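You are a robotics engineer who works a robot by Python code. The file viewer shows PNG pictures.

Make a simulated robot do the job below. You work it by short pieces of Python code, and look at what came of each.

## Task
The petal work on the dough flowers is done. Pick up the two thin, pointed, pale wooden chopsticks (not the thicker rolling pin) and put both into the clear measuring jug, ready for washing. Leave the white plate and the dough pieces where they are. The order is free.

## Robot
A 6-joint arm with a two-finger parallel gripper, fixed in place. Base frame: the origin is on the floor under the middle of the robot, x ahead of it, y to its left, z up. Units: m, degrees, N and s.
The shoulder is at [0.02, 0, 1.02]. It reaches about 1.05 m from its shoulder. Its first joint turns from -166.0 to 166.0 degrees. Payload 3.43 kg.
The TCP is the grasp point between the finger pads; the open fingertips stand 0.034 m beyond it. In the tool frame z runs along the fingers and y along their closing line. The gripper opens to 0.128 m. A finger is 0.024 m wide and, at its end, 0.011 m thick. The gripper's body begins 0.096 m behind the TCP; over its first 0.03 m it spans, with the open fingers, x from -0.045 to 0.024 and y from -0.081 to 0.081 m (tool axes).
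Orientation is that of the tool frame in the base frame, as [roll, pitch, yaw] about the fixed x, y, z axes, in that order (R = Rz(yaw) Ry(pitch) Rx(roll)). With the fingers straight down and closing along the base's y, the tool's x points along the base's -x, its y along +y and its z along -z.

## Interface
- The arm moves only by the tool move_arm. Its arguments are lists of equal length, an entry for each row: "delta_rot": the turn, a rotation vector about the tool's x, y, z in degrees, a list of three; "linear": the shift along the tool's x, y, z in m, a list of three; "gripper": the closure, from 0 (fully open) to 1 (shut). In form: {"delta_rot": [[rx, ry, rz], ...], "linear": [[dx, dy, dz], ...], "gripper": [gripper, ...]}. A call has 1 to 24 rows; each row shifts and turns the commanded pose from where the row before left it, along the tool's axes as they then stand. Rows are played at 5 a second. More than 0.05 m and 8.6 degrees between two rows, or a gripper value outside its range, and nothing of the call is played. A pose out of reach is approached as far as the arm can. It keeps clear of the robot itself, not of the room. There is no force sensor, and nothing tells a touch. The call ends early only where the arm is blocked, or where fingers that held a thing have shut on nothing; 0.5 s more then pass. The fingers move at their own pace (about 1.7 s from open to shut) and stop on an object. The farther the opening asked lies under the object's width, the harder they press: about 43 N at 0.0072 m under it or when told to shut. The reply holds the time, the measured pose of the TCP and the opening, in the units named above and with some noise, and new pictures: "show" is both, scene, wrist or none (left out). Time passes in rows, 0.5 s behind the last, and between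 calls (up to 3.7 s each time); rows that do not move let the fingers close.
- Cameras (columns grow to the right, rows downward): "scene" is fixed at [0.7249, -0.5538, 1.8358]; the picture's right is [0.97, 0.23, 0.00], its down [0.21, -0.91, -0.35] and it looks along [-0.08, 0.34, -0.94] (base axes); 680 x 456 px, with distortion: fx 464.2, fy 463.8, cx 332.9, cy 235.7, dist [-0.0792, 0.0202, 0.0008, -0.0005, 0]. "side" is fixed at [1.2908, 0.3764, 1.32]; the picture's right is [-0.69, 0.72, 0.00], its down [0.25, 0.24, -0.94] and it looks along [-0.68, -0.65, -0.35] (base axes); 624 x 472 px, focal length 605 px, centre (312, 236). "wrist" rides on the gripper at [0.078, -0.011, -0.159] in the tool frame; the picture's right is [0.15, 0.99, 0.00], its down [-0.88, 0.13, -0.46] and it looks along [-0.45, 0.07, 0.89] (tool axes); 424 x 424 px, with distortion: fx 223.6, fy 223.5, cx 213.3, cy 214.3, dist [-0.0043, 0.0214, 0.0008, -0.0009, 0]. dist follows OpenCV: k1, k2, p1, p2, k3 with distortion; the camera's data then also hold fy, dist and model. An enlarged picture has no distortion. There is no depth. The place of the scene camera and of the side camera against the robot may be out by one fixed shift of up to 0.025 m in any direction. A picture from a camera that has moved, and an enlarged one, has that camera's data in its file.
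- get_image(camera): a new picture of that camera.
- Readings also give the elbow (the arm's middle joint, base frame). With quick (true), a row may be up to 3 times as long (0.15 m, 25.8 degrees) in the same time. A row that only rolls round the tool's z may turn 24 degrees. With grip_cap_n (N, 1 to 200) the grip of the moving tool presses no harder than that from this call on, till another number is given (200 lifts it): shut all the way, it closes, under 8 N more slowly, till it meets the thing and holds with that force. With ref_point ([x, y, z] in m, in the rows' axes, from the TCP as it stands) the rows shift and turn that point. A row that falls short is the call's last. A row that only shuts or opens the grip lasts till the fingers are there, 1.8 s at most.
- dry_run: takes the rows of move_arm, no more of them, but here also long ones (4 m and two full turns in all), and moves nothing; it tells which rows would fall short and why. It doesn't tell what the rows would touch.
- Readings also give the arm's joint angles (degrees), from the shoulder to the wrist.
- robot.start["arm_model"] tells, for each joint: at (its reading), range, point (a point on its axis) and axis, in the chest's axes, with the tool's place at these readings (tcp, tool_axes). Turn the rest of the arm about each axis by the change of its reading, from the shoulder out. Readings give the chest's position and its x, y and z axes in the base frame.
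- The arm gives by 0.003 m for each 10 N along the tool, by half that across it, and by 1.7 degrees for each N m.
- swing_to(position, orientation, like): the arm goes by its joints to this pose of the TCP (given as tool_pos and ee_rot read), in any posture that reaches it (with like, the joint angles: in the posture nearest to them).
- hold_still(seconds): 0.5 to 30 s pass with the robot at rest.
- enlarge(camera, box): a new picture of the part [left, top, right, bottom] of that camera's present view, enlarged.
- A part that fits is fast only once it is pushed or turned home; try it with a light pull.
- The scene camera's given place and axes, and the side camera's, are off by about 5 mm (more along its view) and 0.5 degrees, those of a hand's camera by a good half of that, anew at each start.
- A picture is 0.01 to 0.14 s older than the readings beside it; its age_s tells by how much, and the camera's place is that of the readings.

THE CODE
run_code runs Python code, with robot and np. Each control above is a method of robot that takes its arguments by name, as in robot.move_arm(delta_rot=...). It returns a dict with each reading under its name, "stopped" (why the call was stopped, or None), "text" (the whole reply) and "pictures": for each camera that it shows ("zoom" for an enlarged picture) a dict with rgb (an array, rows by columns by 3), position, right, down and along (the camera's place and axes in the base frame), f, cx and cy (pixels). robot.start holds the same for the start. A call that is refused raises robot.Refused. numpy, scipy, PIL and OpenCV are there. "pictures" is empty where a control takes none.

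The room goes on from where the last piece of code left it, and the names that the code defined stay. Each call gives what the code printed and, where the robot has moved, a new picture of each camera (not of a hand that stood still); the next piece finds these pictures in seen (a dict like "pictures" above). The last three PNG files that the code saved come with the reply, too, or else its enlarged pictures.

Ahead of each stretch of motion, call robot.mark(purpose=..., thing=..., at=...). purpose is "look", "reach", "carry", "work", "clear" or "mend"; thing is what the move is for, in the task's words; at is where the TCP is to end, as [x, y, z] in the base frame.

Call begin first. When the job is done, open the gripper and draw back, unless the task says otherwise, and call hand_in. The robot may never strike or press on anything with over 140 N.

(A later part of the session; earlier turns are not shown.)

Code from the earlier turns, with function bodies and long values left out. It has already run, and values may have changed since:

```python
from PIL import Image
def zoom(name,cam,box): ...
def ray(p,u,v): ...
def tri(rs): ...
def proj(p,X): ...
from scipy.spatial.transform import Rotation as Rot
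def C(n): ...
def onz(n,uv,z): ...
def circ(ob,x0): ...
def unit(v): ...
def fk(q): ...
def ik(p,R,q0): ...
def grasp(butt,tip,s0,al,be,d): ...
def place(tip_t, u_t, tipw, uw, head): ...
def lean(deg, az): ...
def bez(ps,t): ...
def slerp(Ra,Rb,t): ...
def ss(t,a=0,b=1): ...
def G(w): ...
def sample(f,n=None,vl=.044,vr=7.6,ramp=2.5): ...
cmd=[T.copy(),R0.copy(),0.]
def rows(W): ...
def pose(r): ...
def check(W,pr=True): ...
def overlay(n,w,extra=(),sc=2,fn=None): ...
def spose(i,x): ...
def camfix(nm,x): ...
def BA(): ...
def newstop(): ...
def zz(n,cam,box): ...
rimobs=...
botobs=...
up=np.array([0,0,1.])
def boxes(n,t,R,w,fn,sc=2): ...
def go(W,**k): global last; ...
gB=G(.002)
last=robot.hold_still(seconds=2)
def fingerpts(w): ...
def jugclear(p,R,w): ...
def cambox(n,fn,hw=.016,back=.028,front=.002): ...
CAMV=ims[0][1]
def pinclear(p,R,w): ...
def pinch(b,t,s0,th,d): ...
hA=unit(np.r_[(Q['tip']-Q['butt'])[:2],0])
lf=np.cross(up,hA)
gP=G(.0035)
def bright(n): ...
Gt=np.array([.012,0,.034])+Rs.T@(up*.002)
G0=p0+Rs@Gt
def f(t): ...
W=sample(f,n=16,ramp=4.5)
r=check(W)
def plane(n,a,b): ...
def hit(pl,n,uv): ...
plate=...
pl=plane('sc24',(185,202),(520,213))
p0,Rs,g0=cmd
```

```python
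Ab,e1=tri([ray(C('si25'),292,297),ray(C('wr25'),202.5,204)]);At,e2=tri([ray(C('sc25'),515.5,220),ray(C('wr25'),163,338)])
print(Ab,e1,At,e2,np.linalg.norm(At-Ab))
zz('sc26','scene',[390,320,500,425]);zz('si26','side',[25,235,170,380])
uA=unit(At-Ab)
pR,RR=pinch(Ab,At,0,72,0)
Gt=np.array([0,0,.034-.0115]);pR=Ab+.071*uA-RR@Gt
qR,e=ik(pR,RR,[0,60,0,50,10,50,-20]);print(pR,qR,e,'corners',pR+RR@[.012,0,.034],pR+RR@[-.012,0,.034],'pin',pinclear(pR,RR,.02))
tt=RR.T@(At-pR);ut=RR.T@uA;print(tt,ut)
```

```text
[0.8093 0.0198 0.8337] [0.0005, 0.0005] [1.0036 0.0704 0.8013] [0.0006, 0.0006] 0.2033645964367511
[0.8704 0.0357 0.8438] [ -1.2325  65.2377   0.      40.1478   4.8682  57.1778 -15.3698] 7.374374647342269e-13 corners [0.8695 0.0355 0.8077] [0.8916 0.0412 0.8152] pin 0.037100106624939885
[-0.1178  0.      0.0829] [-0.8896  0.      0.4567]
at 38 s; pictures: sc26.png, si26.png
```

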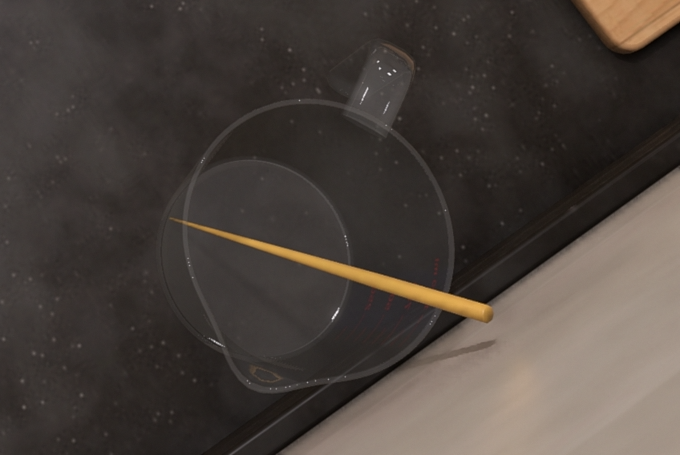

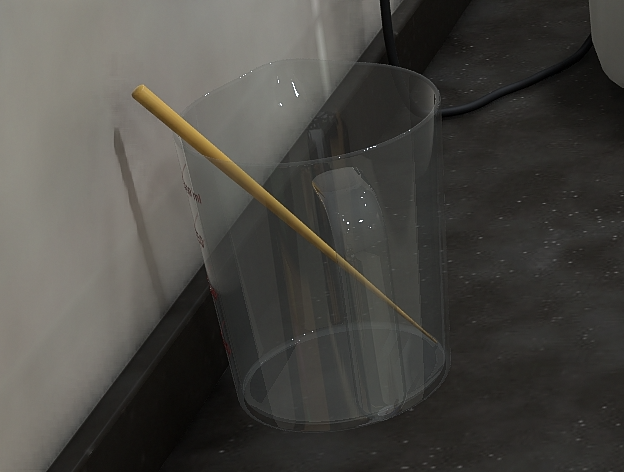

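```python
Gt=np.array([0,0,.034-.0135]);pR=Ab+.071*uA-RR@Gt;tt=RR.T@(Ab+.2047*uA-pR);ut=RR.T@uA
Bb,_=tri([ray(C('sc26'),488,314),ray(C('si26'),137,90)]);Bt,_=tri([ray(C('sc26'),169,218.5),ray(C('si26'),438,342)])
rim=circ(rimobs,[.93,-.44,.95,.06])[0];bot=circ(botobs,[.93,-.44,.8,.05])[0];J=np.r_[rim[:2],0]
print(Bb-J,Bt-J,rim,bot)
def segd(X,a,b):
    u=b-a;s=np.clip((X-a)@u/(u@u),0,1);return np.linalg.norm(X-a-np.outer(s,u),axis=1).min()
FP=fingerpts(.016)
out=[]
for l in(6,10,14):
  for az in(-170,-150,-130,-110,-90,-70):
    for tx in(-.015,-.005,.005,.015):
      for ty in(-.018,-.01,-.002):
        for dz in np.arange(.002,.025,.002):
            tp=J+[tx,ty,bot[2]+dz];a,B=place(tt,ut,tp,lean(l,az),-43)
            if min(jugclear(a,B,.016),jugclear(a,B,.005))>.006:break
        q,e=ik(a,B,[20,60,0,40,-50,22,-125])
        S=tp-np.outer(np.linspace(0,.2,40),lean(l,az))
        cb=segd(a+FP@B.T,Bb,Bt);cs=segd(S,Bb,Bt)
        if e<1e-4 and cb>.012 and cs>.013 and q[3]>24:out.append((round(dz,3),l,az,tx,ty,round(cb,3),round(cs,3),q.round().tolist()))
for o in sorted(out)[:25]:print(*o)
```

```text
[ 0.0693 -0.0183  0.9719] [-0.0466  0.0082  0.8037] [ 0.9246 -0.4443  0.9452  0.0602] [ 0.9244 -0.444   0.8036  0.0484]
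0.008 6 -110 0.005 -0.01 0.017 0.013 [24.0, 70.0, 0.0, 31.0, -38.0, 23.0, -130.0]
0.01 6 -150 0.015 -0.018 0.016 0.017 [23.0, 69.0, 0.0, 36.0, -54.0, 19.0, -114.0]
0.012 6 -170 0.015 -0.018 0.018 0.015 [23.0, 67.0, 0.0, 40.0, -66.0, 18.0, -102.0]
0.012 6 -90 -0.005 -0.01 0.024 0.014 [24.0, 70.0, 0.0, 31.0, -34.0, 26.0, -135.0]
0.014 6 -130 0.015 -0.018 0.017 0.019 [24.0, 72.0, 0.0, 29.0, -40.0, 23.0, -128.0]
0.014 6 -110 0.005 -0.018 0.022 0.02 [24.0, 71.0, 0.0, 28.0, -34.0, 25.0, -134.0]
0.016 6 -130 0.005 -0.018 0.026 0.019 [24.0, 68.0, 0.0, 36.0, -45.0, 20.0, -123.0]
0.016 10 -130 0.015 -0.01 0.022 0.014 [24.0, 68.0, 0.0, 35.0, -40.0, 19.0, -124.0]
0.018 6 -170 0.005 -0.018 0.03 0.016 [23.0, 65.0, 0.0, 44.0, -72.0, 17.0, -97.0]
0.018 6 -150 0.005 -0.018 0.029 0.018 [24.0, 66.0, 0.0, 41.0, -58.0, 18.0, -109.0]
0.018 6 -70 -0.015 -0.01 0.032 0.014 [24.0, 69.0, 0.0, 30.0, -33.0, 28.0, -138.0]
0.02 6 -90 -0.005 -0.018 0.03 0.021 [24.0, 71.0, 0.0, 27.0, -31.0, 28.0, -139.0]
0.02 10 -110 0.005 -0.01 0.027 0.015 [25.0, 70.0, 0.0, 29.0, -27.0, 24.0, -138.0]
0.022 6 -90 -0.015 -0.01 0.038 0.013 [24.0, 66.0, 0.0, 37.0, -36.0, 24.0, -132.0]
0.022 10 -170 0.015 -0.018 0.03 0.016 [23.0, 64.0, 0.0, 47.0, -86.0, 15.0, -80.0]
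0.022 10 -150 0.015 -0.018 0.029 0.019 [24.0, 66.0, 0.0, 42.0, -61.0, 15.0, -103.0]
0.024 6 -170 -0.015 -0.018 0.049 0.019 [24.0, 60.0, 0.0, 52.0, -83.0, 16.0, -85.0]
0.024 6 -170 -0.005 -0.018 0.041 0.018 [23.0, 62.0, 0.0, 49.0, -76.0, 17.0, -92.0]
0.024 6 -150 -0.015 -0.018 0.049 0.02 [24.0, 61.0, 0.0, 50.0, -69.0, 16.0, -98.0]
0.024 6 -150 -0.005 -0.018 0.04 0.019 [24.0, 63.0, 0.0, 46.0, -63.0, 17.0, -105.0]
0.024 6 -130 -0.015 -0.018 0.047 0.021 [25.0, 62.0, 0.0, 46.0, -54.0, 17.0, -114.0]
0.024 6 -130 -0.005 -0.018 0.038 0.02 [24.0, 65.0, 0.0, 41.0, -49.0, 19.0, -119.0]
0.024 6 -110 -0.015 -0.018 0.044 0.021 [25.0, 64.0, 0.0, 41.0, -41.0, 20.0, -127.0]
0.024 6 -110 -0.015 -0.01 0.043 0.013 [24.0, 63.0, 0.0, 42.0, -44.0, 20.0, -124.0]
0.024 6 -110 -0.005 -0.018 0.035 0.02 [24.0, 67.0, 0.0, 35.0, -37.0, 23.0, -131.0]
at 38 s; pictures: none, as the robot has not moved
```

```python
p0,Rs,g0=cmd;ct=np.array([.012,0,.034]);c0=p0+Rs@ct;c1=pR+RR@ct
def f(t):
    R=slerp(Rs,RR,1-(1-t)**1.5);return bez([c0,c0+.03*hA+.015*up,c1+.042*up+.003*hA,c1],t)-R@ct,R,g0
W=sample(f,n=12,ramp=3.5,vl=.015,vr=5)
r=check(W);assert 'every row is in reach' in r['text']
cl=[]
for a,B,g in W:
    X=a+fingerpts(.02)@B.T;cl.append(np.hypot(np.linalg.norm(X[:,:2]-plate[:2],axis=1)-.1,X[:,2]-.8225).min())
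print(np.array(cl));assert min(cl)>.007
robot.mark(purpose='mend',thing='fallen chopstick',at=pR.tolist())
go(W)
zz('sc27','scene',[385,140,520,225]);zz('wr27','wrist',[160,90,280,250])
```

```text
[0.799 0.017 0.861] [   3.   41.    0.   94.   94.   13. -107.] 0.0 0.002 0.6 0.84
[0.804 0.019 0.864] [  2.  42.   0.  92.  79.  12. -91.] 0.0 0.005 1.7 0.84
[0.811 0.02  0.867] [  2.  43.   0.  88.  55.  14. -66.] 0.0 0.008 2.8 0.84
[0.822 0.023 0.871] [  1.  44.   0.  83.  32.  19. -44.] 0.0 0.012 4.0 0.84
[0.833 0.026 0.874] [  1.  47.   0.  76.  21.  25. -32.] 0.0 0.012 4.0 0.84
[0.844 0.029 0.875] [  0.  50.   0.  69.  14.  33. -25.] 0.0 0.011 4.0 0.84
[0.854 0.032 0.873] [ -0.  53.   0.  61.  10.  41. -20.] 0.0 0.011 4.0 0.84
[0.864 0.034 0.867] [ -1.  58.   0.  51.   7.  49. -17.] 0.0 0.011 3.9 0.84
[0.869 0.035 0.857] [ -1.  63.   0.  44.   5.  55. -16.] 0.0 0.012 2.9 0.84
[0.871 0.036 0.849] [ -1.  65.   0.  41.   5.  57. -15.] 0.0 0.009 1.2 0.84
[0.871 0.036 0.844] [ -1.  65.   0.  40.   5.  57. -15.] 0.0 0.005 0.4 0.84
[0.871 0.036 0.842] [ -1.  66.   0.  40.   5.  57. -15.] 0.0 0.002 0.0 0.84
12 every row is in reach
[0.0258 0.0232 0.0194 0.0161 0.0162 0.0178 0.0207 0.0235 0.0239 0.0223
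 0.0202 0.0191]
time_s: 40.4
tool_pos: [0.8717, 0.0356, 0.8426]
ee_rot: [179.8, 18.2, -165.4]
opening: 0.0201
joint angles: [-1.1, 65.0, 0.0, 40.6, 5.2, 56.8, -15.7]
elbow: [0.3991, 0.0057, 1.1498]
joints allow a turn about the tool's z of: [180.0, -150.0]
chest position: [-0.0001, -0.0005, 1.0183]
chest axes: [[1.0, 0.0, -0.0006], [0.0, 1.0, 0.0], [0.0006, 0.0, 1.0]]
err [ 0.0007 -0.0003  0.0007] [ 0.2344 -0.1457  0.0771]
at 40 s; pictures: scene, wrist, side, sc27.png, wr27.png
```

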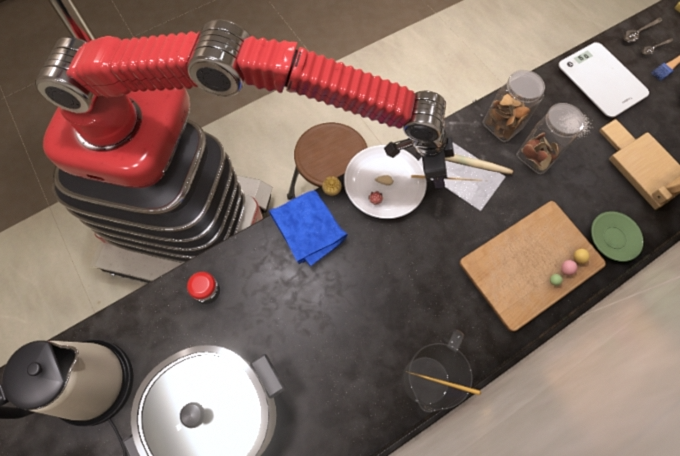

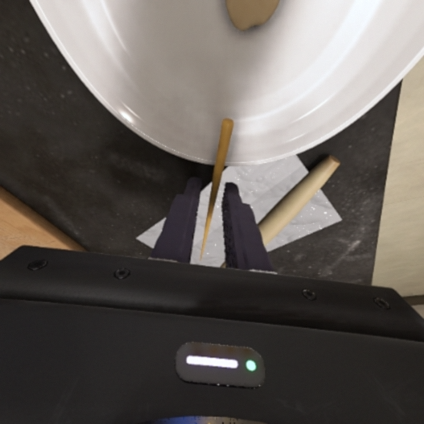

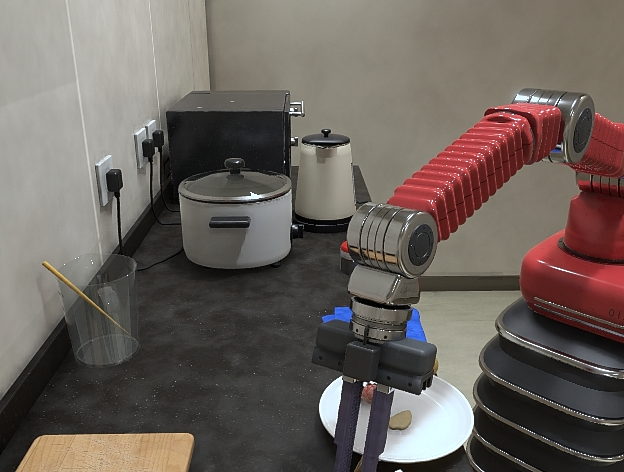

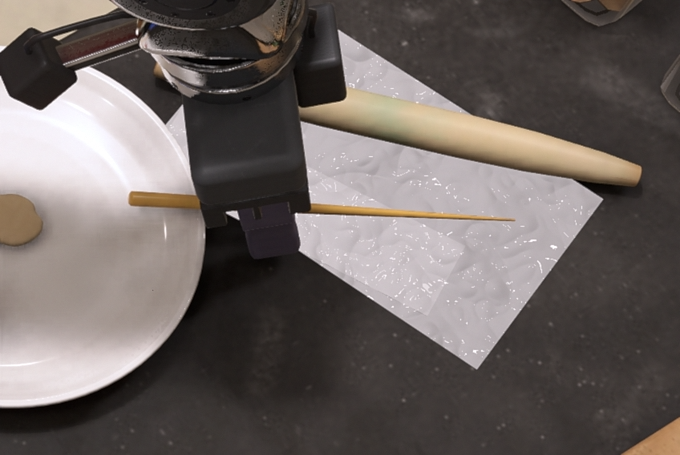

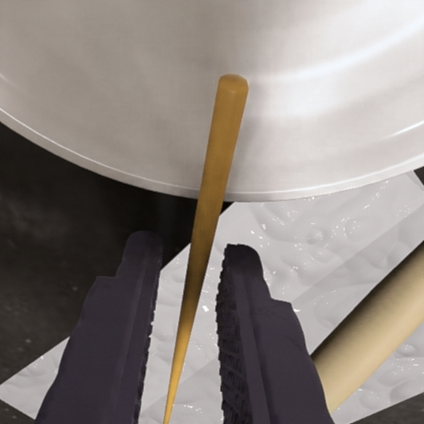

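```python
pF,RF=place(tt,ut,J+[.008,-.016,bot[2]+.006],lean(4,-140),-43)
robot.mark(purpose='carry',thing='second chopstick',at=pF.tolist())
go([(pR,RR,gB),(pR,RR,gB)]+[(pR+d*up,RR,gB) for d in(.004,.015,.03,.04)])
zz('sc28','scene',[385,140,520,225]);zz('wr28','wrist',[160,90,280,250])
for X in(Ab,At):print(proj(C('sc28'),X+.04*up))
pE,RE=place(tt,ut,J+[0,-.012,rim[2]+.017],lean(9,150),-46)
p0,Rs,_=cmd
print(np.degrees(Rot.from_matrix(Rs.T@RE).magnitude()),pE)
W=sample(lambda t:(bez([p0,p0+[-.02,-.08,.07],np.array([.86,-.33,1.14]),pE],t),slerp(Rs,RE,t),gB),n=24,ramp=3)
check(W)
nw=np.array([-.70,.714,0]);w0=np.array([.955,-.519,0])
for a,B,g in W:x=a+B@tt;print(x,round(np.linalg.norm((x-J)[:2]),3),'wall',((a+np.vstack([CAMV,[[0,.081,-.096],[0,-.081,-.096],tt-.205*ut]])@B.T-w0)@nw).min().round(3))
```

```text
time_s: 42.6
tool_pos: [0.8719, 0.0367, 0.8818]
ee_rot: [179.8, 18.2, -165.4]
opening: 0.0051
joint angles: [-1.1, 63.3, 0.0, 38.2, 5.0, 60.8, -15.2]
elbow: [0.3942, 0.009, 1.1615]
joints allow a turn about the tool's z of: [180.0, -150.0]
chest position: [-0.0001, -0.0005, 1.0183]
chest axes: [[1.0, 0.0, -0.0005], [0.0, 1.0, 0.0], [0.0005, 0.0, 1.0]]
err [ 0.0009  0.0008 -0.0001] [ 0.2344 -0.1457  0.0771]
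[146.4524 157.5402]
[541.6164 180.9117]
136.38661277831625 [ 0.8928 -0.432   1.1007]
[0.871 0.034 0.884] [ -1.  64.   0.  37.   4.  62. -15.] 0.0 0.003 1.1 0.98
[0.869 0.028 0.889] [ -1.  64.   0.  35.   2.  64. -17.] 0.0 0.008 3.2 0.98
[0.867 0.016 0.899] [ -1.  65.   0.  32.  -1.  68. -20.] 0.0 0.015 5.4 0.98
[ 0.865 -0.001  0.911] [ -1.  66.   0.  28.  -5.  72. -25.] 0.0 0.021 6.5 0.98
[ 0.863 -0.019  0.925] [ -1.  67.   0.  24.  -8.  75. -29.] 0.0 0.023 6.5 0.98
[ 0.862 -0.04   0.94 ] [ -1.  69.   0.  19. -12.  79. -35.] 0.0 0.025 6.5 0.98
[ 0.861 -0.062  0.955] [ -0.  72.   0.  11. -15.  84. -41.] 0.0005 0.027 6.5 0.98
[ 0.861 -0.086  0.971] [  0.  71.   0.  11. -19.  84. -47.] 0.0016 0.028 6.5 0.98
[ 0.86  -0.111  0.986] [  1.  71.   0.  11. -22.  83. -53.] 0.0021 0.029 6.5 0.98
[ 0.861 -0.137  1.002] [  2.  70.   0.  11. -26.  83. -59.] 0.0019 0.03 6.5 0.98
[ 0.861 -0.163  1.017] [  3.  69.   0.  11. -29.  82. -65.] 0.0012 0.031 6.5 0.98
[ 0.862 -0.19   1.032] [  4.  68.   0.  14. -32.  79. -70.] 0.0 0.031 6.5 0.98
[ 0.863 -0.217  1.046] [  5.  64.   0.  21. -35.  74. -74.] 0.0 0.03 6.5 0.98
[ 0.865 -0.244  1.06 ] [  7.  62.   0.  25. -38.  69. -79.] 0.0 0.03 6.5 0.98
[ 0.867 -0.27   1.072] [  8.  60.   0.  29. -41.  65. -83.] 0.0 0.029 6.5 0.98
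[ 0.869 -0.296  1.082] [ 10.  58.   0.  32. -44.  60. -87.] 0.0 0.028 6.5 0.98
[ 0.872 -0.321  1.091] [ 11.  57.   0.  35. -47.  55. -91.] 0.0 0.027 6.5 0.98
[ 0.875 -0.345  1.098] [ 13.  56.   0.  37. -50.  50. -94.] 0.0 0.025 6.5 0.98
[ 0.878 -0.367  1.103] [ 14.  55.   0.  39. -53.  44. -97.] 0.0 0.023 6.5 0.98
[ 0.882 -0.388  1.106] [  16.   55.    0.   41.  -56.   39. -100.] 0.0 0.021 6.5 0.98
[ 0.886 -0.407  1.106] [  18.   55.    0.   43.  -60.   33. -102.] 0.0 0.019 6.5 0.98
[ 0.89  -0.422  1.104] [  19.   55.    0.   44.  -64.   29. -103.] 0.0 0.015 5.4 0.98
[ 0.892 -0.43   1.102] [  20.   55.    0.   45.  -67.   26. -103.] 0.0 0.008 3.2 0.98
[ 0.893 -0.432  1.101] [  20.   55.    0.   45.  -68.   25. -103.] 0.0 0.003 1.1 0.98
24 every row is in reach
[1.0038 0.0698 0.8418] 0.52 wall 0.398
[1.0006 0.0666 0.8441] 0.517 wall 0.395
[0.9952 0.0594 0.8486] 0.509 wall 0.388
[0.9886 0.0478 0.8548] 0.496 wall 0.379
[0.9818 0.033  0.8618] 0.481 wall 0.369
[0.9751 0.0154 0.8695] 0.462 wall 0.359
[ 0.9684 -0.0048  0.8776] 0.442 wall 0.348
[ 0.9618 -0.0275  0.8862] 0.418 wall 0.338
[ 0.9554 -0.0524  0.8949] 0.393 wall 0.326
[ 0.9493 -0.0793  0.9038] 0.366 wall 0.315
[ 0.9435 -0.1078  0.9127] 0.337 wall 0.304
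[ 0.9382 -0.1377  0.9214] 0.307 wall 0.29
[ 0.9333 -0.1687  0.9298] 0.276 wall 0.268
[ 0.929  -0.2006  0.9377] 0.244 wall 0.246
[ 0.9253 -0.2329  0.945 ] 0.211 wall 0.224
[ 0.9224 -0.2654  0.9515] 0.179 wall 0.203
[ 0.9202 -0.2976  0.9571] 0.147 wall 0.183
[ 0.9189 -0.3294  0.9615] 0.115 wall 0.164
[ 0.9185 -0.3603  0.9647] 0.084 wall 0.147
[ 0.919  -0.39    0.9663] 0.055 wall 0.13
[ 0.9205 -0.418   0.9661] 0.027 wall 0.116
[ 0.9225 -0.4399  0.9645] 0.005 wall 0.105
[ 0.924  -0.4523  0.9628] 0.008 wall 0.099
[ 0.9246 -0.4563  0.9622] 0.012 wall 0.097
at 43 s; pictures: scene, wrist, side, sc28.png, wr28.png
```

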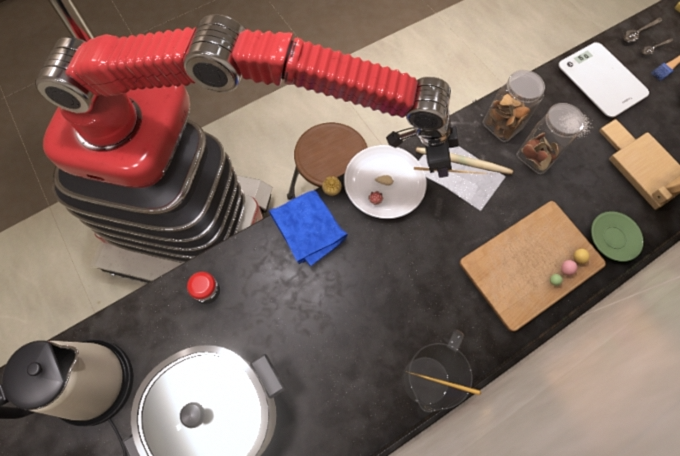

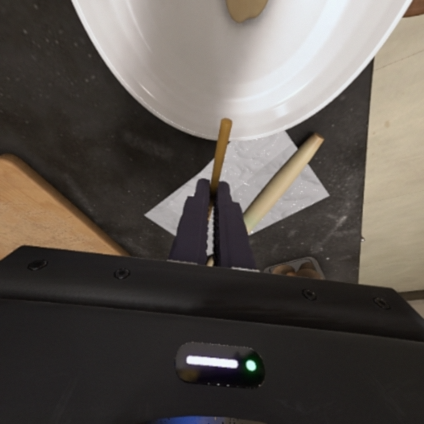

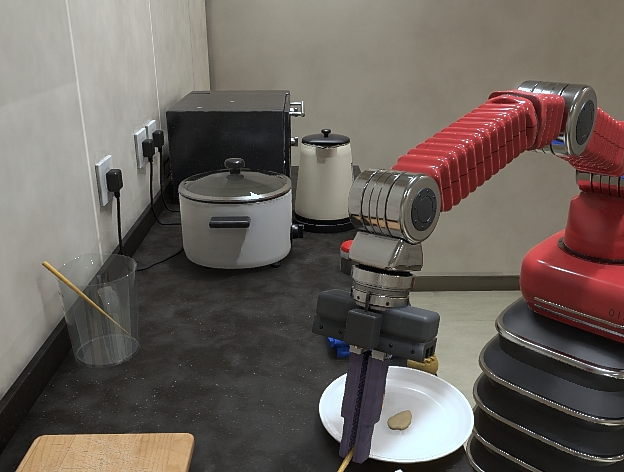

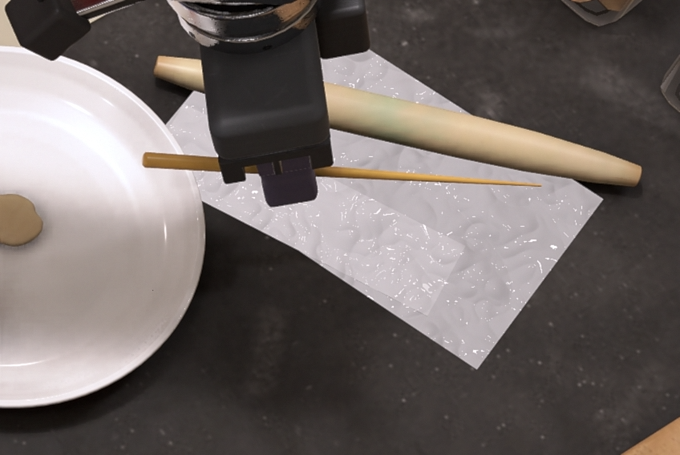

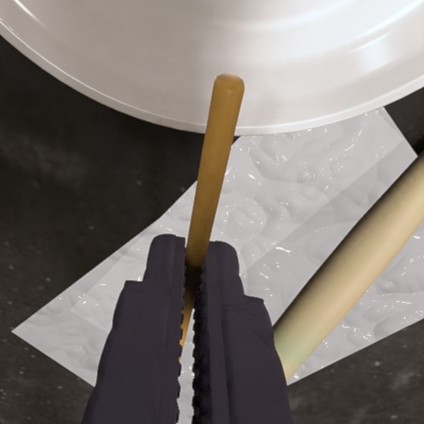

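```python
W=sample(lambda t:(bez([p0,p0+[-.06,-.08,.07],np.array([.84,-.33,1.15]),pE],t),slerp(Rs,RE,t),gB),n=24,ramp=3)
r=check(W);assert 'every row is in reach' in r['text']
tips=np.array([a+B@tt for a,B,g in W]);near=np.linalg.norm(tips[:,:2]-J[:2],axis=1)<.13
print(tips[near]);assert tips[near,2].min()>.96
go(W)
zz('si29','side',[20,110,230,380]);zz('sc29','scene',[370,290,500,425])
t,R=pose(last);tipw=t+R@tt;buttw=tipw-.2047*(R@ut)
for X in(tipw,buttw):print(X,proj(C('si29'),X),proj(C('sc29'),X))
```

```text
[0.87  0.034 0.884] [ -1.  64.   0.  37.   4.  62. -15.] 0.0 0.003 1.1 0.98
[0.866 0.028 0.889] [ -1.  63.   0.  37.   2.  63. -17.] 0.0 0.009 3.2 0.98
[0.859 0.016 0.899] [ -1.  62.   0.  37.  -1.  65. -20.] 0.0 0.017 5.4 0.98
[ 0.853 -0.001  0.912] [ -1.  62.   0.  37.  -5.  67. -24.] 0.0 0.022 6.5 0.98
[ 0.848 -0.019  0.926] [ -1.  61.   0.  37.  -9.  69. -28.] 0.0 0.024 6.5 0.98
[ 0.844 -0.04   0.941] [ -1.  60.   0.  36. -12.  71. -33.] 0.0 0.026 6.5 0.98
[ 0.841 -0.062  0.956] [ -0.  59.   0.  36. -16.  72. -38.] 0.0 0.027 6.5 0.98
[ 0.839 -0.086  0.973] [  0.  58.   0.  36. -20.  73. -43.] 0.0 0.029 6.5 0.98
[ 0.838 -0.111  0.989] [  1.  58.   0.  36. -23.  73. -48.] 0.0 0.03 6.5 0.98
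[ 0.838 -0.137  1.005] [  2.  57.   0.  36. -27.  72. -54.] 0.0 0.03 6.5 0.98
[ 0.838 -0.163  1.021] [  3.  56.   0.  37. -30.  71. -59.] 0.0 0.031 6.5 0.98
[ 0.84  -0.19   1.036] [  4.  55.   0.  38. -33.  69. -64.] 0.0 0.031 6.5 0.98
[ 0.842 -0.217  1.05 ] [  5.  54.   0.  38. -37.  67. -69.] 0.0 0.031 6.5 0.98
[ 0.845 -0.244  1.064] [  7.  54.   0.  39. -40.  64. -74.] 0.0 0.03 6.5 0.98
[ 0.848 -0.27   1.076] [  8.  53.   0.  40. -43.  61. -79.] 0.0 0.029 6.5 0.98
[ 0.853 -0.296  1.087] [ 10.  53.   0.  41. -46.  57. -84.] 0.0 0.028 6.5 0.98
[ 0.857 -0.321  1.095] [ 11.  52.   0.  42. -48.  53. -88.] 0.0 0.027 6.5 0.98
[ 0.863 -0.345  1.102] [ 13.  52.   0.  43. -51.  48. -92.] 0.0 0.025 6.5 0.98
[ 0.869 -0.367  1.106] [ 15.  52.   0.  44. -54.  43. -95.] 0.0 0.024 6.5 0.98
[ 0.875 -0.388  1.108] [ 16.  53.   0.  44. -58.  38. -98.] 0.0 0.022 6.5 0.98
[ 0.882 -0.407  1.108] [  18.   54.    0.   45.  -61.   33. -101.] 0.0 0.02 6.5 0.98
[ 0.888 -0.422  1.105] [  19.   55.    0.   45.  -65.   29. -102.] 0.0 0.016 5.4 0.98
[ 0.892 -0.43   1.102] [  20.   55.    0.   45.  -67.   26. -103.] 0.0 0.009 3.2 0.98
[ 0.893 -0.432  1.101] [  20.   55.    0.   45.  -68.   25. -103.] 0.0 0.003 1.1 0.98
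24 every row is in reach
[[ 0.9067 -0.3294  0.9655]
 [ 0.9088 -0.3603  0.9681]
 [ 0.912  -0.39    0.969 ]
 [ 0.9162 -0.418   0.968 ]
 [ 0.9206 -0.4399  0.9654]
 [ 0.9235 -0.4523  0.9631]
 [ 0.9246 -0.4563  0.9622]]
time_s: 47.9
tool_pos: [0.8917, -0.4317, 1.0993]
ee_rot: [-172.3, -71.5, -53.2]
opening: 0.0051
joint angles: [20.5, 54.8, 0.0, 46.0, -69.5, 25.0, -101.6]
elbow: [0.3452, -0.123, 1.2183]
joints allow a turn about the tool's z of: [270.0, -70.0]
chest position: [-0.0002, -0.0005, 1.0183]
chest axes: [[1.0, 0.0, -0.0005], [0.0, 1.0, 0.0], [0.0005, 0.0, 1.0]]
err [-0.0011  0.0003 -0.0014] [-0.1734 -0.0799  0.0987]
[ 0.9238 -0.4563  0.9609] [160.7847 257.4699] [357.1673 303.6273]
[ 0.8957 -0.4397  1.1629] [170.5506  25.9968] [403.0124 222.037 ]
at 48 s; pictures: scene, wrist, side, si29.png, sc29.png
```

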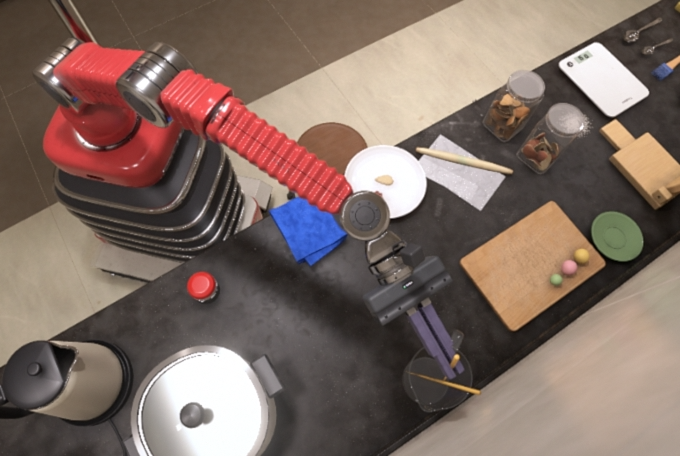

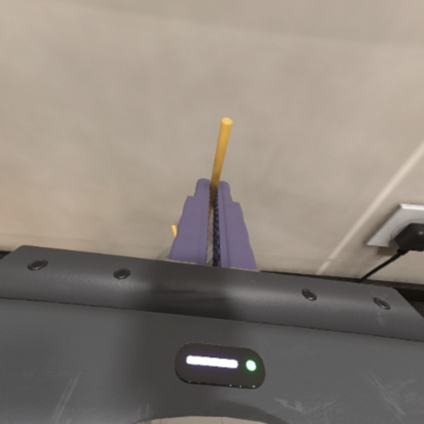

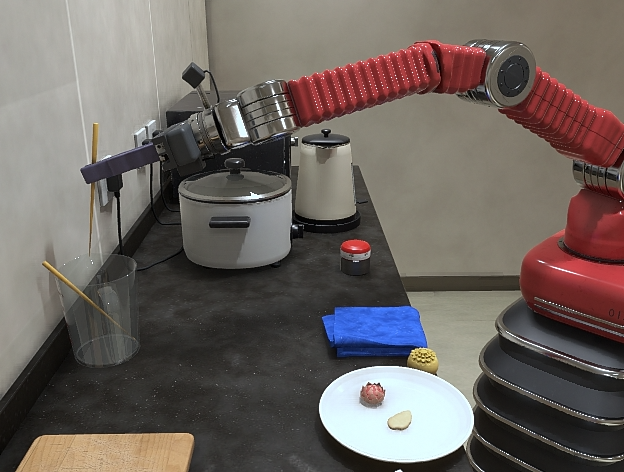

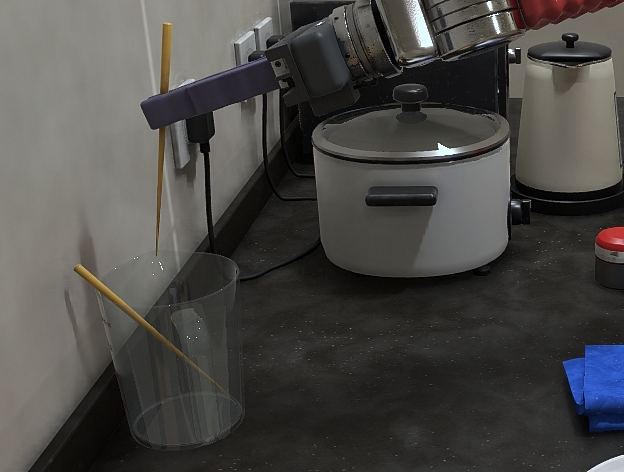

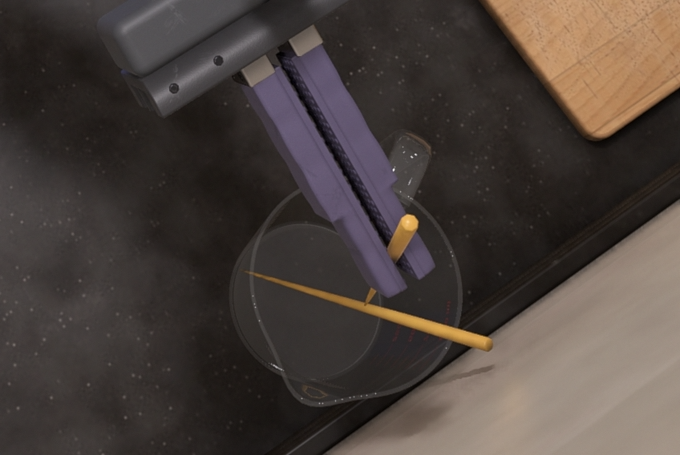

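```python
Yt,e=tri([ray(C('si29'),157,256),ray(C('sc29'),365,305)]);Yb,e2=tri([ray(C('si29'),167,24),ray(C('sc29'),409,222)])
p0,Rs,_=cmd;tp0=p0+Rs@tt;offs=((Yt-tp0)+(Yb-(tp0-.2047*Rs@ut)))/2;print(Yt-tp0,offs,e,e2)
def cand(l,az,tx,ty,dz):
    tp=J+[tx,ty,bot[2]+dz];a,B=place(tt,ut,tp,lean(l,az),-44);q,e=ik(a,B,last['joint angles'])
    S=tp-np.outer(np.linspace(0,.2,80),lean(l,az))
    print(l,az,tx,ty,dz,'rim',round(min(jugclear(a,B,.016),jugclear(a,B,.005)),4),'finger-B',round(segd(a+FP@B.T,Bb,Bt),3),'stick-B',round(segd(S,Bb,Bt),3),q.round(),round(e,4));return tp,a,B
for c in((4,-100,.003,-.014,.006),(3,-100,.005,-.015,.005),(3,-90,.004,-.015,.004),(4,-110,.006,-.014,.007),(2,-90,.005,-.016,.003),(4,-70,0,-.014,.004)):cand(*c)
```

```text
[0.0027 0.     0.0012] [0.002  0.0003 0.0009] [0.0003, 0.0003] [0.0004, 0.0004]
4 -100 0.003 -0.014 0.006 rim 0.0076 finger-B 0.015 stick-B 0.015 [  23.   72.    0.   28.  -40.   27. -129.] 0.0
3 -100 0.005 -0.015 0.005 rim 0.0087 finger-B 0.013 stick-B 0.015 [  23.   73.    0.   27.  -42.   27. -129.] 0.0
3 -90 0.004 -0.015 0.004 rim 0.0085 finger-B 0.012 stick-B 0.015 [  23.   73.    0.   25.  -40.   28. -131.] 0.0
4 -110 0.006 -0.014 0.007 rim 0.0081 finger-B 0.014 stick-B 0.015 [  23.   72.    0.   29.  -42.   26. -128.] 0.0
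2 -90 0.005 -0.016 0.003 rim 0.0083 finger-B 0.01 stick-B 0.015 [  22.   73.    0.   26.  -43.   27. -128.] 0.0
4 -70 0 -0.014 0.004 rim 0.0081 finger-B 0.013 stick-B 0.015 [  23.   76.    0.   20.  -35.   31. -136.] 0.0
at 48 s; pictures: none, as the robot has not moved
```

```python
tpF,pF,RF=cand(3.5,-110,.004,-.015,.004)
tpF=tpF-offs*.7;pF=pF-offs*.7
def f(t):
    R=slerp(Rs,RF,t);return tp0+(tpF-tp0)*t-R@tt,R,gB
W=sample(f,n=9,ramp=3)
r=check(W);assert 'every row is in reach' in r['text']
print([round(segd(a+offs+(tt-np.outer(np.linspace(0,.2,80),ut))@B.T,Bb,Bt),3) for a,B,g in W])
robot.mark(purpose='carry',thing='second chopstick',at=pF.tolist())
go(W+[W[-1]])
assert not last['stopped'] and last['opening']>.003
robot.mark(purpose='clear',thing='second chopstick',at=pF.tolist())
go([(pF,RF,G(.017))])
zz('si30','side',[25,200,200,380]);zz('sc30','scene',[385,320,500,425])
```

```text
3.5 -110 0.004 -0.015 0.004 rim 0.0056 finger-B 0.014 stick-B 0.016 [  23.   71.    0.   30.  -44.   25. -126.] 0.0
[ 0.893 -0.433  1.097] [  20.   56.    0.   45.  -68.   25. -103.] 0.0 0.004 0.3 0.98
[ 0.895 -0.435  1.084] [  21.   57.    0.   44.  -67.   25. -104.] 0.0 0.013 0.9 0.98
[ 0.897 -0.438  1.063] [  21.   58.    0.   43.  -64.   24. -106.] 0.0 0.021 1.5 0.98
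[ 0.9   -0.442  1.038] [  21.   61.    0.   42.  -61.   24. -109.] 0.0 0.026 1.7 0.98
[ 0.903 -0.446  1.013] [  22.   63.    0.   40.  -57.   24. -113.] 0.0 0.026 1.7 0.98
[ 0.906 -0.449  0.988] [  22.   66.    0.   37.  -52.   24. -117.] 0.0 0.026 1.7 0.98
[ 0.909 -0.453  0.967] [  23.   68.    0.   34.  -48.   24. -121.] 0.0 0.021 1.4 0.98
[ 0.911 -0.454  0.954] [  23.   70.    0.   32.  -46.   24. -124.] 0.0 0.013 0.9 0.98
[ 0.911 -0.455  0.95 ] [  23.   71.    0.   31.  -45.   25. -125.] 0.0 0.004 0.3 0.98
9 every row is in reach
[np.float64(0.048), np.float64(0.04), np.float64(0.028), np.float64(0.015), np.float64(0.01), np.float64(0.012), np.float64(0.013), np.float64(0.015), np.float64(0.015)]
time_s: 49.9
tool_pos: [0.9094, -0.4534, 0.95]
ee_rot: [-173.3, -61.6, -50.2]
opening: 0.0051
joint angles: [22.8, 69.4, 0.0, 33.7, -47.4, 23.6, -121.9]
elbow: [0.3765, -0.1517, 1.1208]
joints allow a turn about the tool's z of: [290.0, -50.0]
chest position: [-0.0001, -0.0005, 1.0183]
chest axes: [[1.0, 0.0, -0.0006], [0.0, 1.0, 0.0], [0.0006, 0.0, 1.0]]
err [-0.0017  0.0017 -0.0002] [-0.2627 -0.2462 -0.3203]
time_s: 50.7
tool_pos: [0.9095, -0.4537, 0.9505]
ee_rot: [-173.2, -61.3, -50.2]
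opening: 0.017
joint angles: [22.9, 69.6, 0.0, 33.2, -46.1, 24.0, -123.2]
elbow: [0.3761, -0.1494, 1.1194]
joints allow a turn about the tool's z of: [290.0, -50.0]
chest position: [-0.0001, -0.0005, 1.0183]
chest axes: [[1.0, 0.0, -0.0006], [0.0, 1.0, 0.0], [0.0006, 0.0, 1.0]]
err [-0.0016  0.0014  0.0003] [-0.0019 -0.0903 -0.2327]
at 51 s; pictures: scene, wrist, side, si30.png, sc30.png
```

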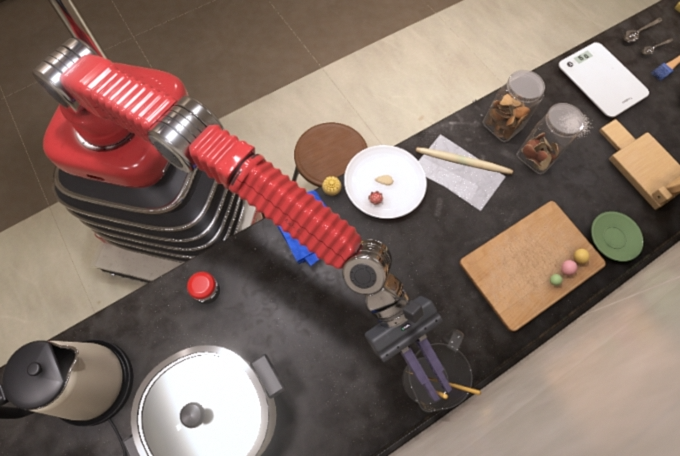

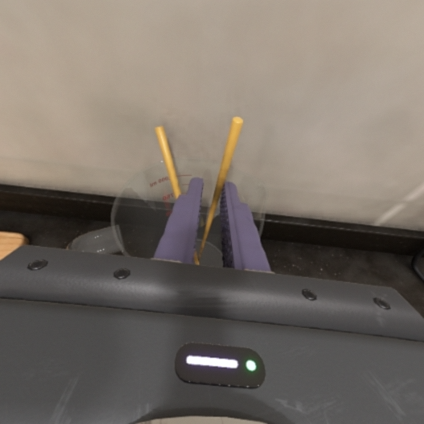

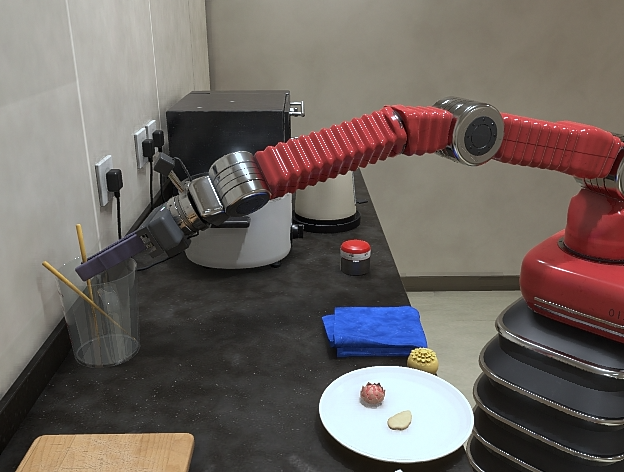

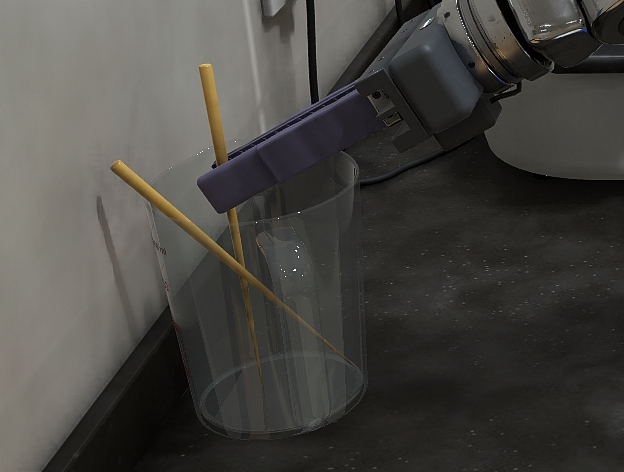

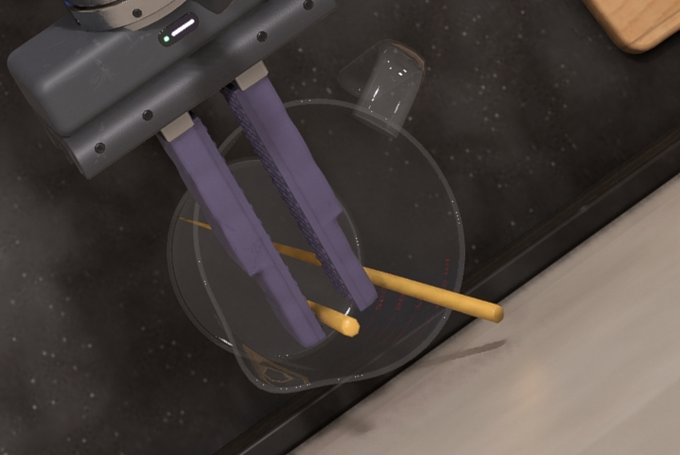

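```python
p0,Rs,g0=cmd
pC=p0-.13*Rs[:,2]+.05*up
W=sample(lambda t:(bez([p0,p0-.04*Rs[:,2]+.03*up,pC],t),Rs,g0*(1-ss(t,.35,.8))),n=11,ramp=5)
r=check(W,False);assert 'every row is in reach' in r['text']
robot.mark(purpose='clear',thing='chopsticks in the measuring jug',at=pC.tolist())
go(W)
zz('si31','side',[25,215,190,380]);zz('sc31','scene',[385,320,500,425])
```

```text
11 every row is in reach
time_s: 53.4
tool_pos: [0.8265, -0.3775, 1.0621]
ee_rot: [-173.0, -61.4, -50.4]
opening: 0.1283
joint angles: [19.5, 41.3, 0.0, 70.2, -67.0, 21.9, -99.4]
elbow: [0.2934, -0.0985, 1.2941]
joints allow a turn about the tool's z of: [270.0, -70.0]
chest position: [-0.0002, -0.0005, 1.0183]
chest axes: [[1.0, 0.0, -0.0005], [0.0, 1.0, 0.0], [0.0005, 0.0, 1.0]]
err [-0.0001  0.0008 -0.0002] [-0.0173 -0.228  -0.2572]
at 53 s; pictures: scene, wrist, side, si31.png, sc31.png
```

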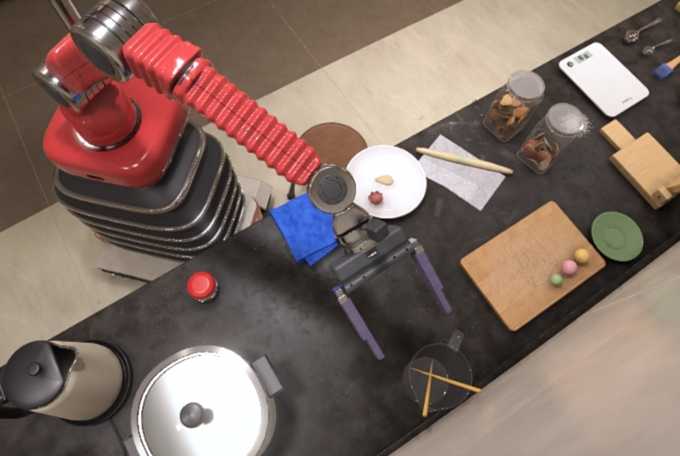

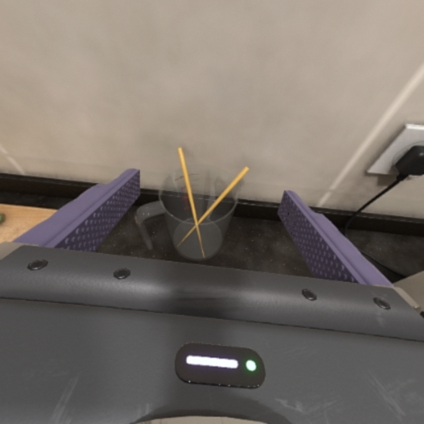

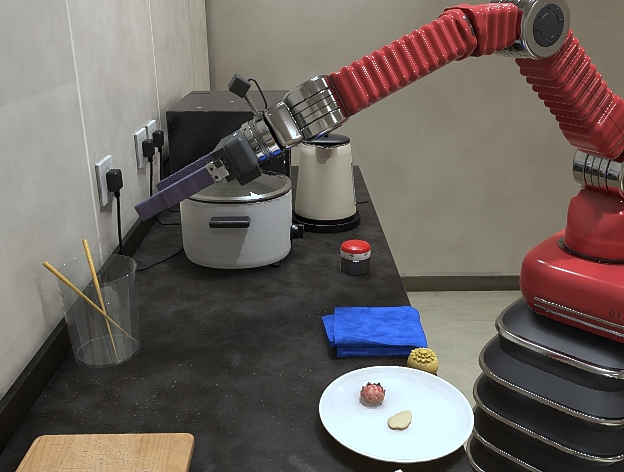

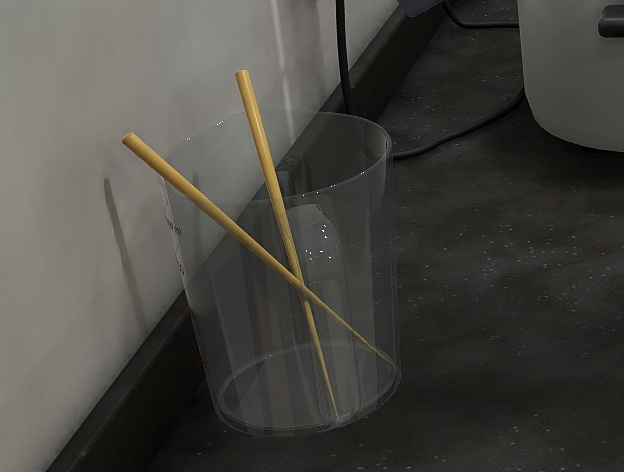

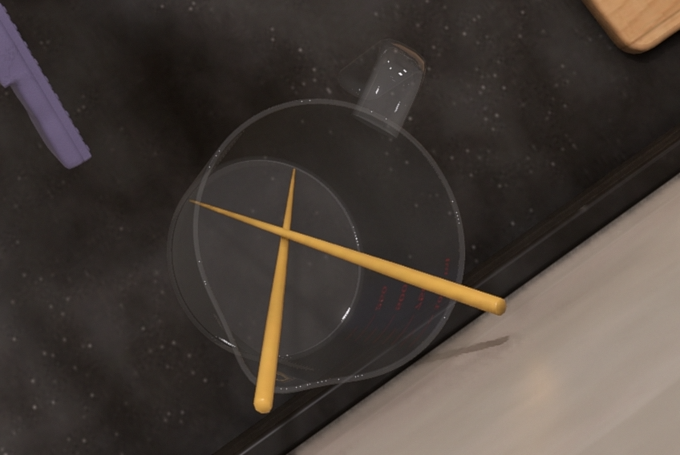

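```python
for k,a,b in(('1 tip',(190,200),(391,364)),('1 butt',(502,307),(128,137)),('2 tip',(294,167),(338,418)),('2 butt',(262,406),(242,72))):
    print(k,tri([ray(C('sc31'),*a),ray(C('si31'),*b)])[0]-J)
o=[]
for c in('scene','side'):
    a=robot.start['pictures'][c]['rgb'].astype(int);b=seen[c]['rgb'];o.append((np.abs(a-b).clip(0,85)*3).astype(np.uint8)[:456])
Image.fromarray(np.hstack(o)).save('diff.png')
```

```text
1 tip [-0.0426  0.0179  0.8054]
1 butt [ 0.0697 -0.015   0.9727]
2 tip [0.0072 0.0464 0.8048]
2 butt [-0.0219 -0.0764  0.9659]
at 53 s; pictures: diff.png
```

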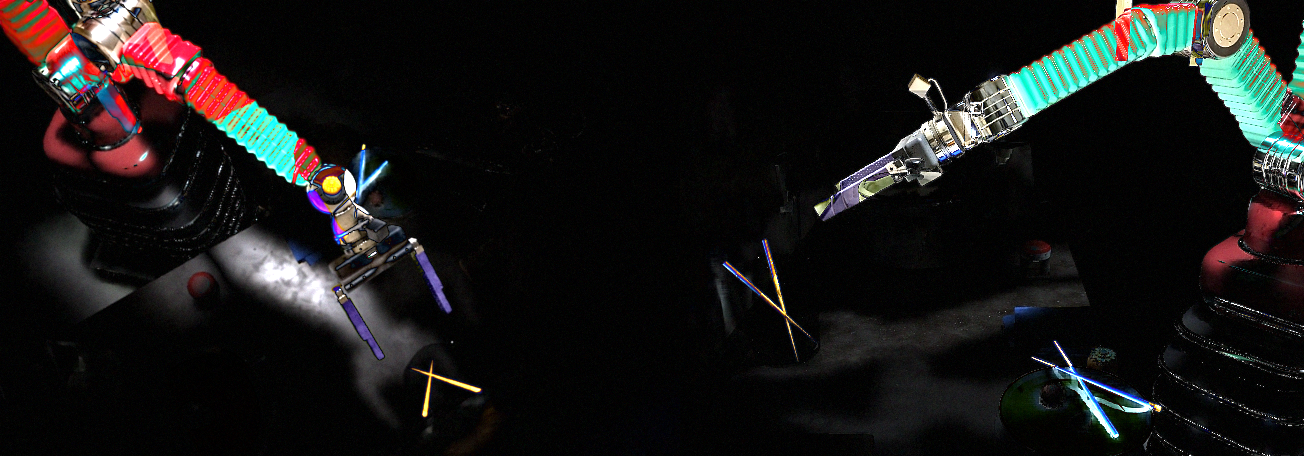

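Request:
hand_in()

```text
Handed in.
```

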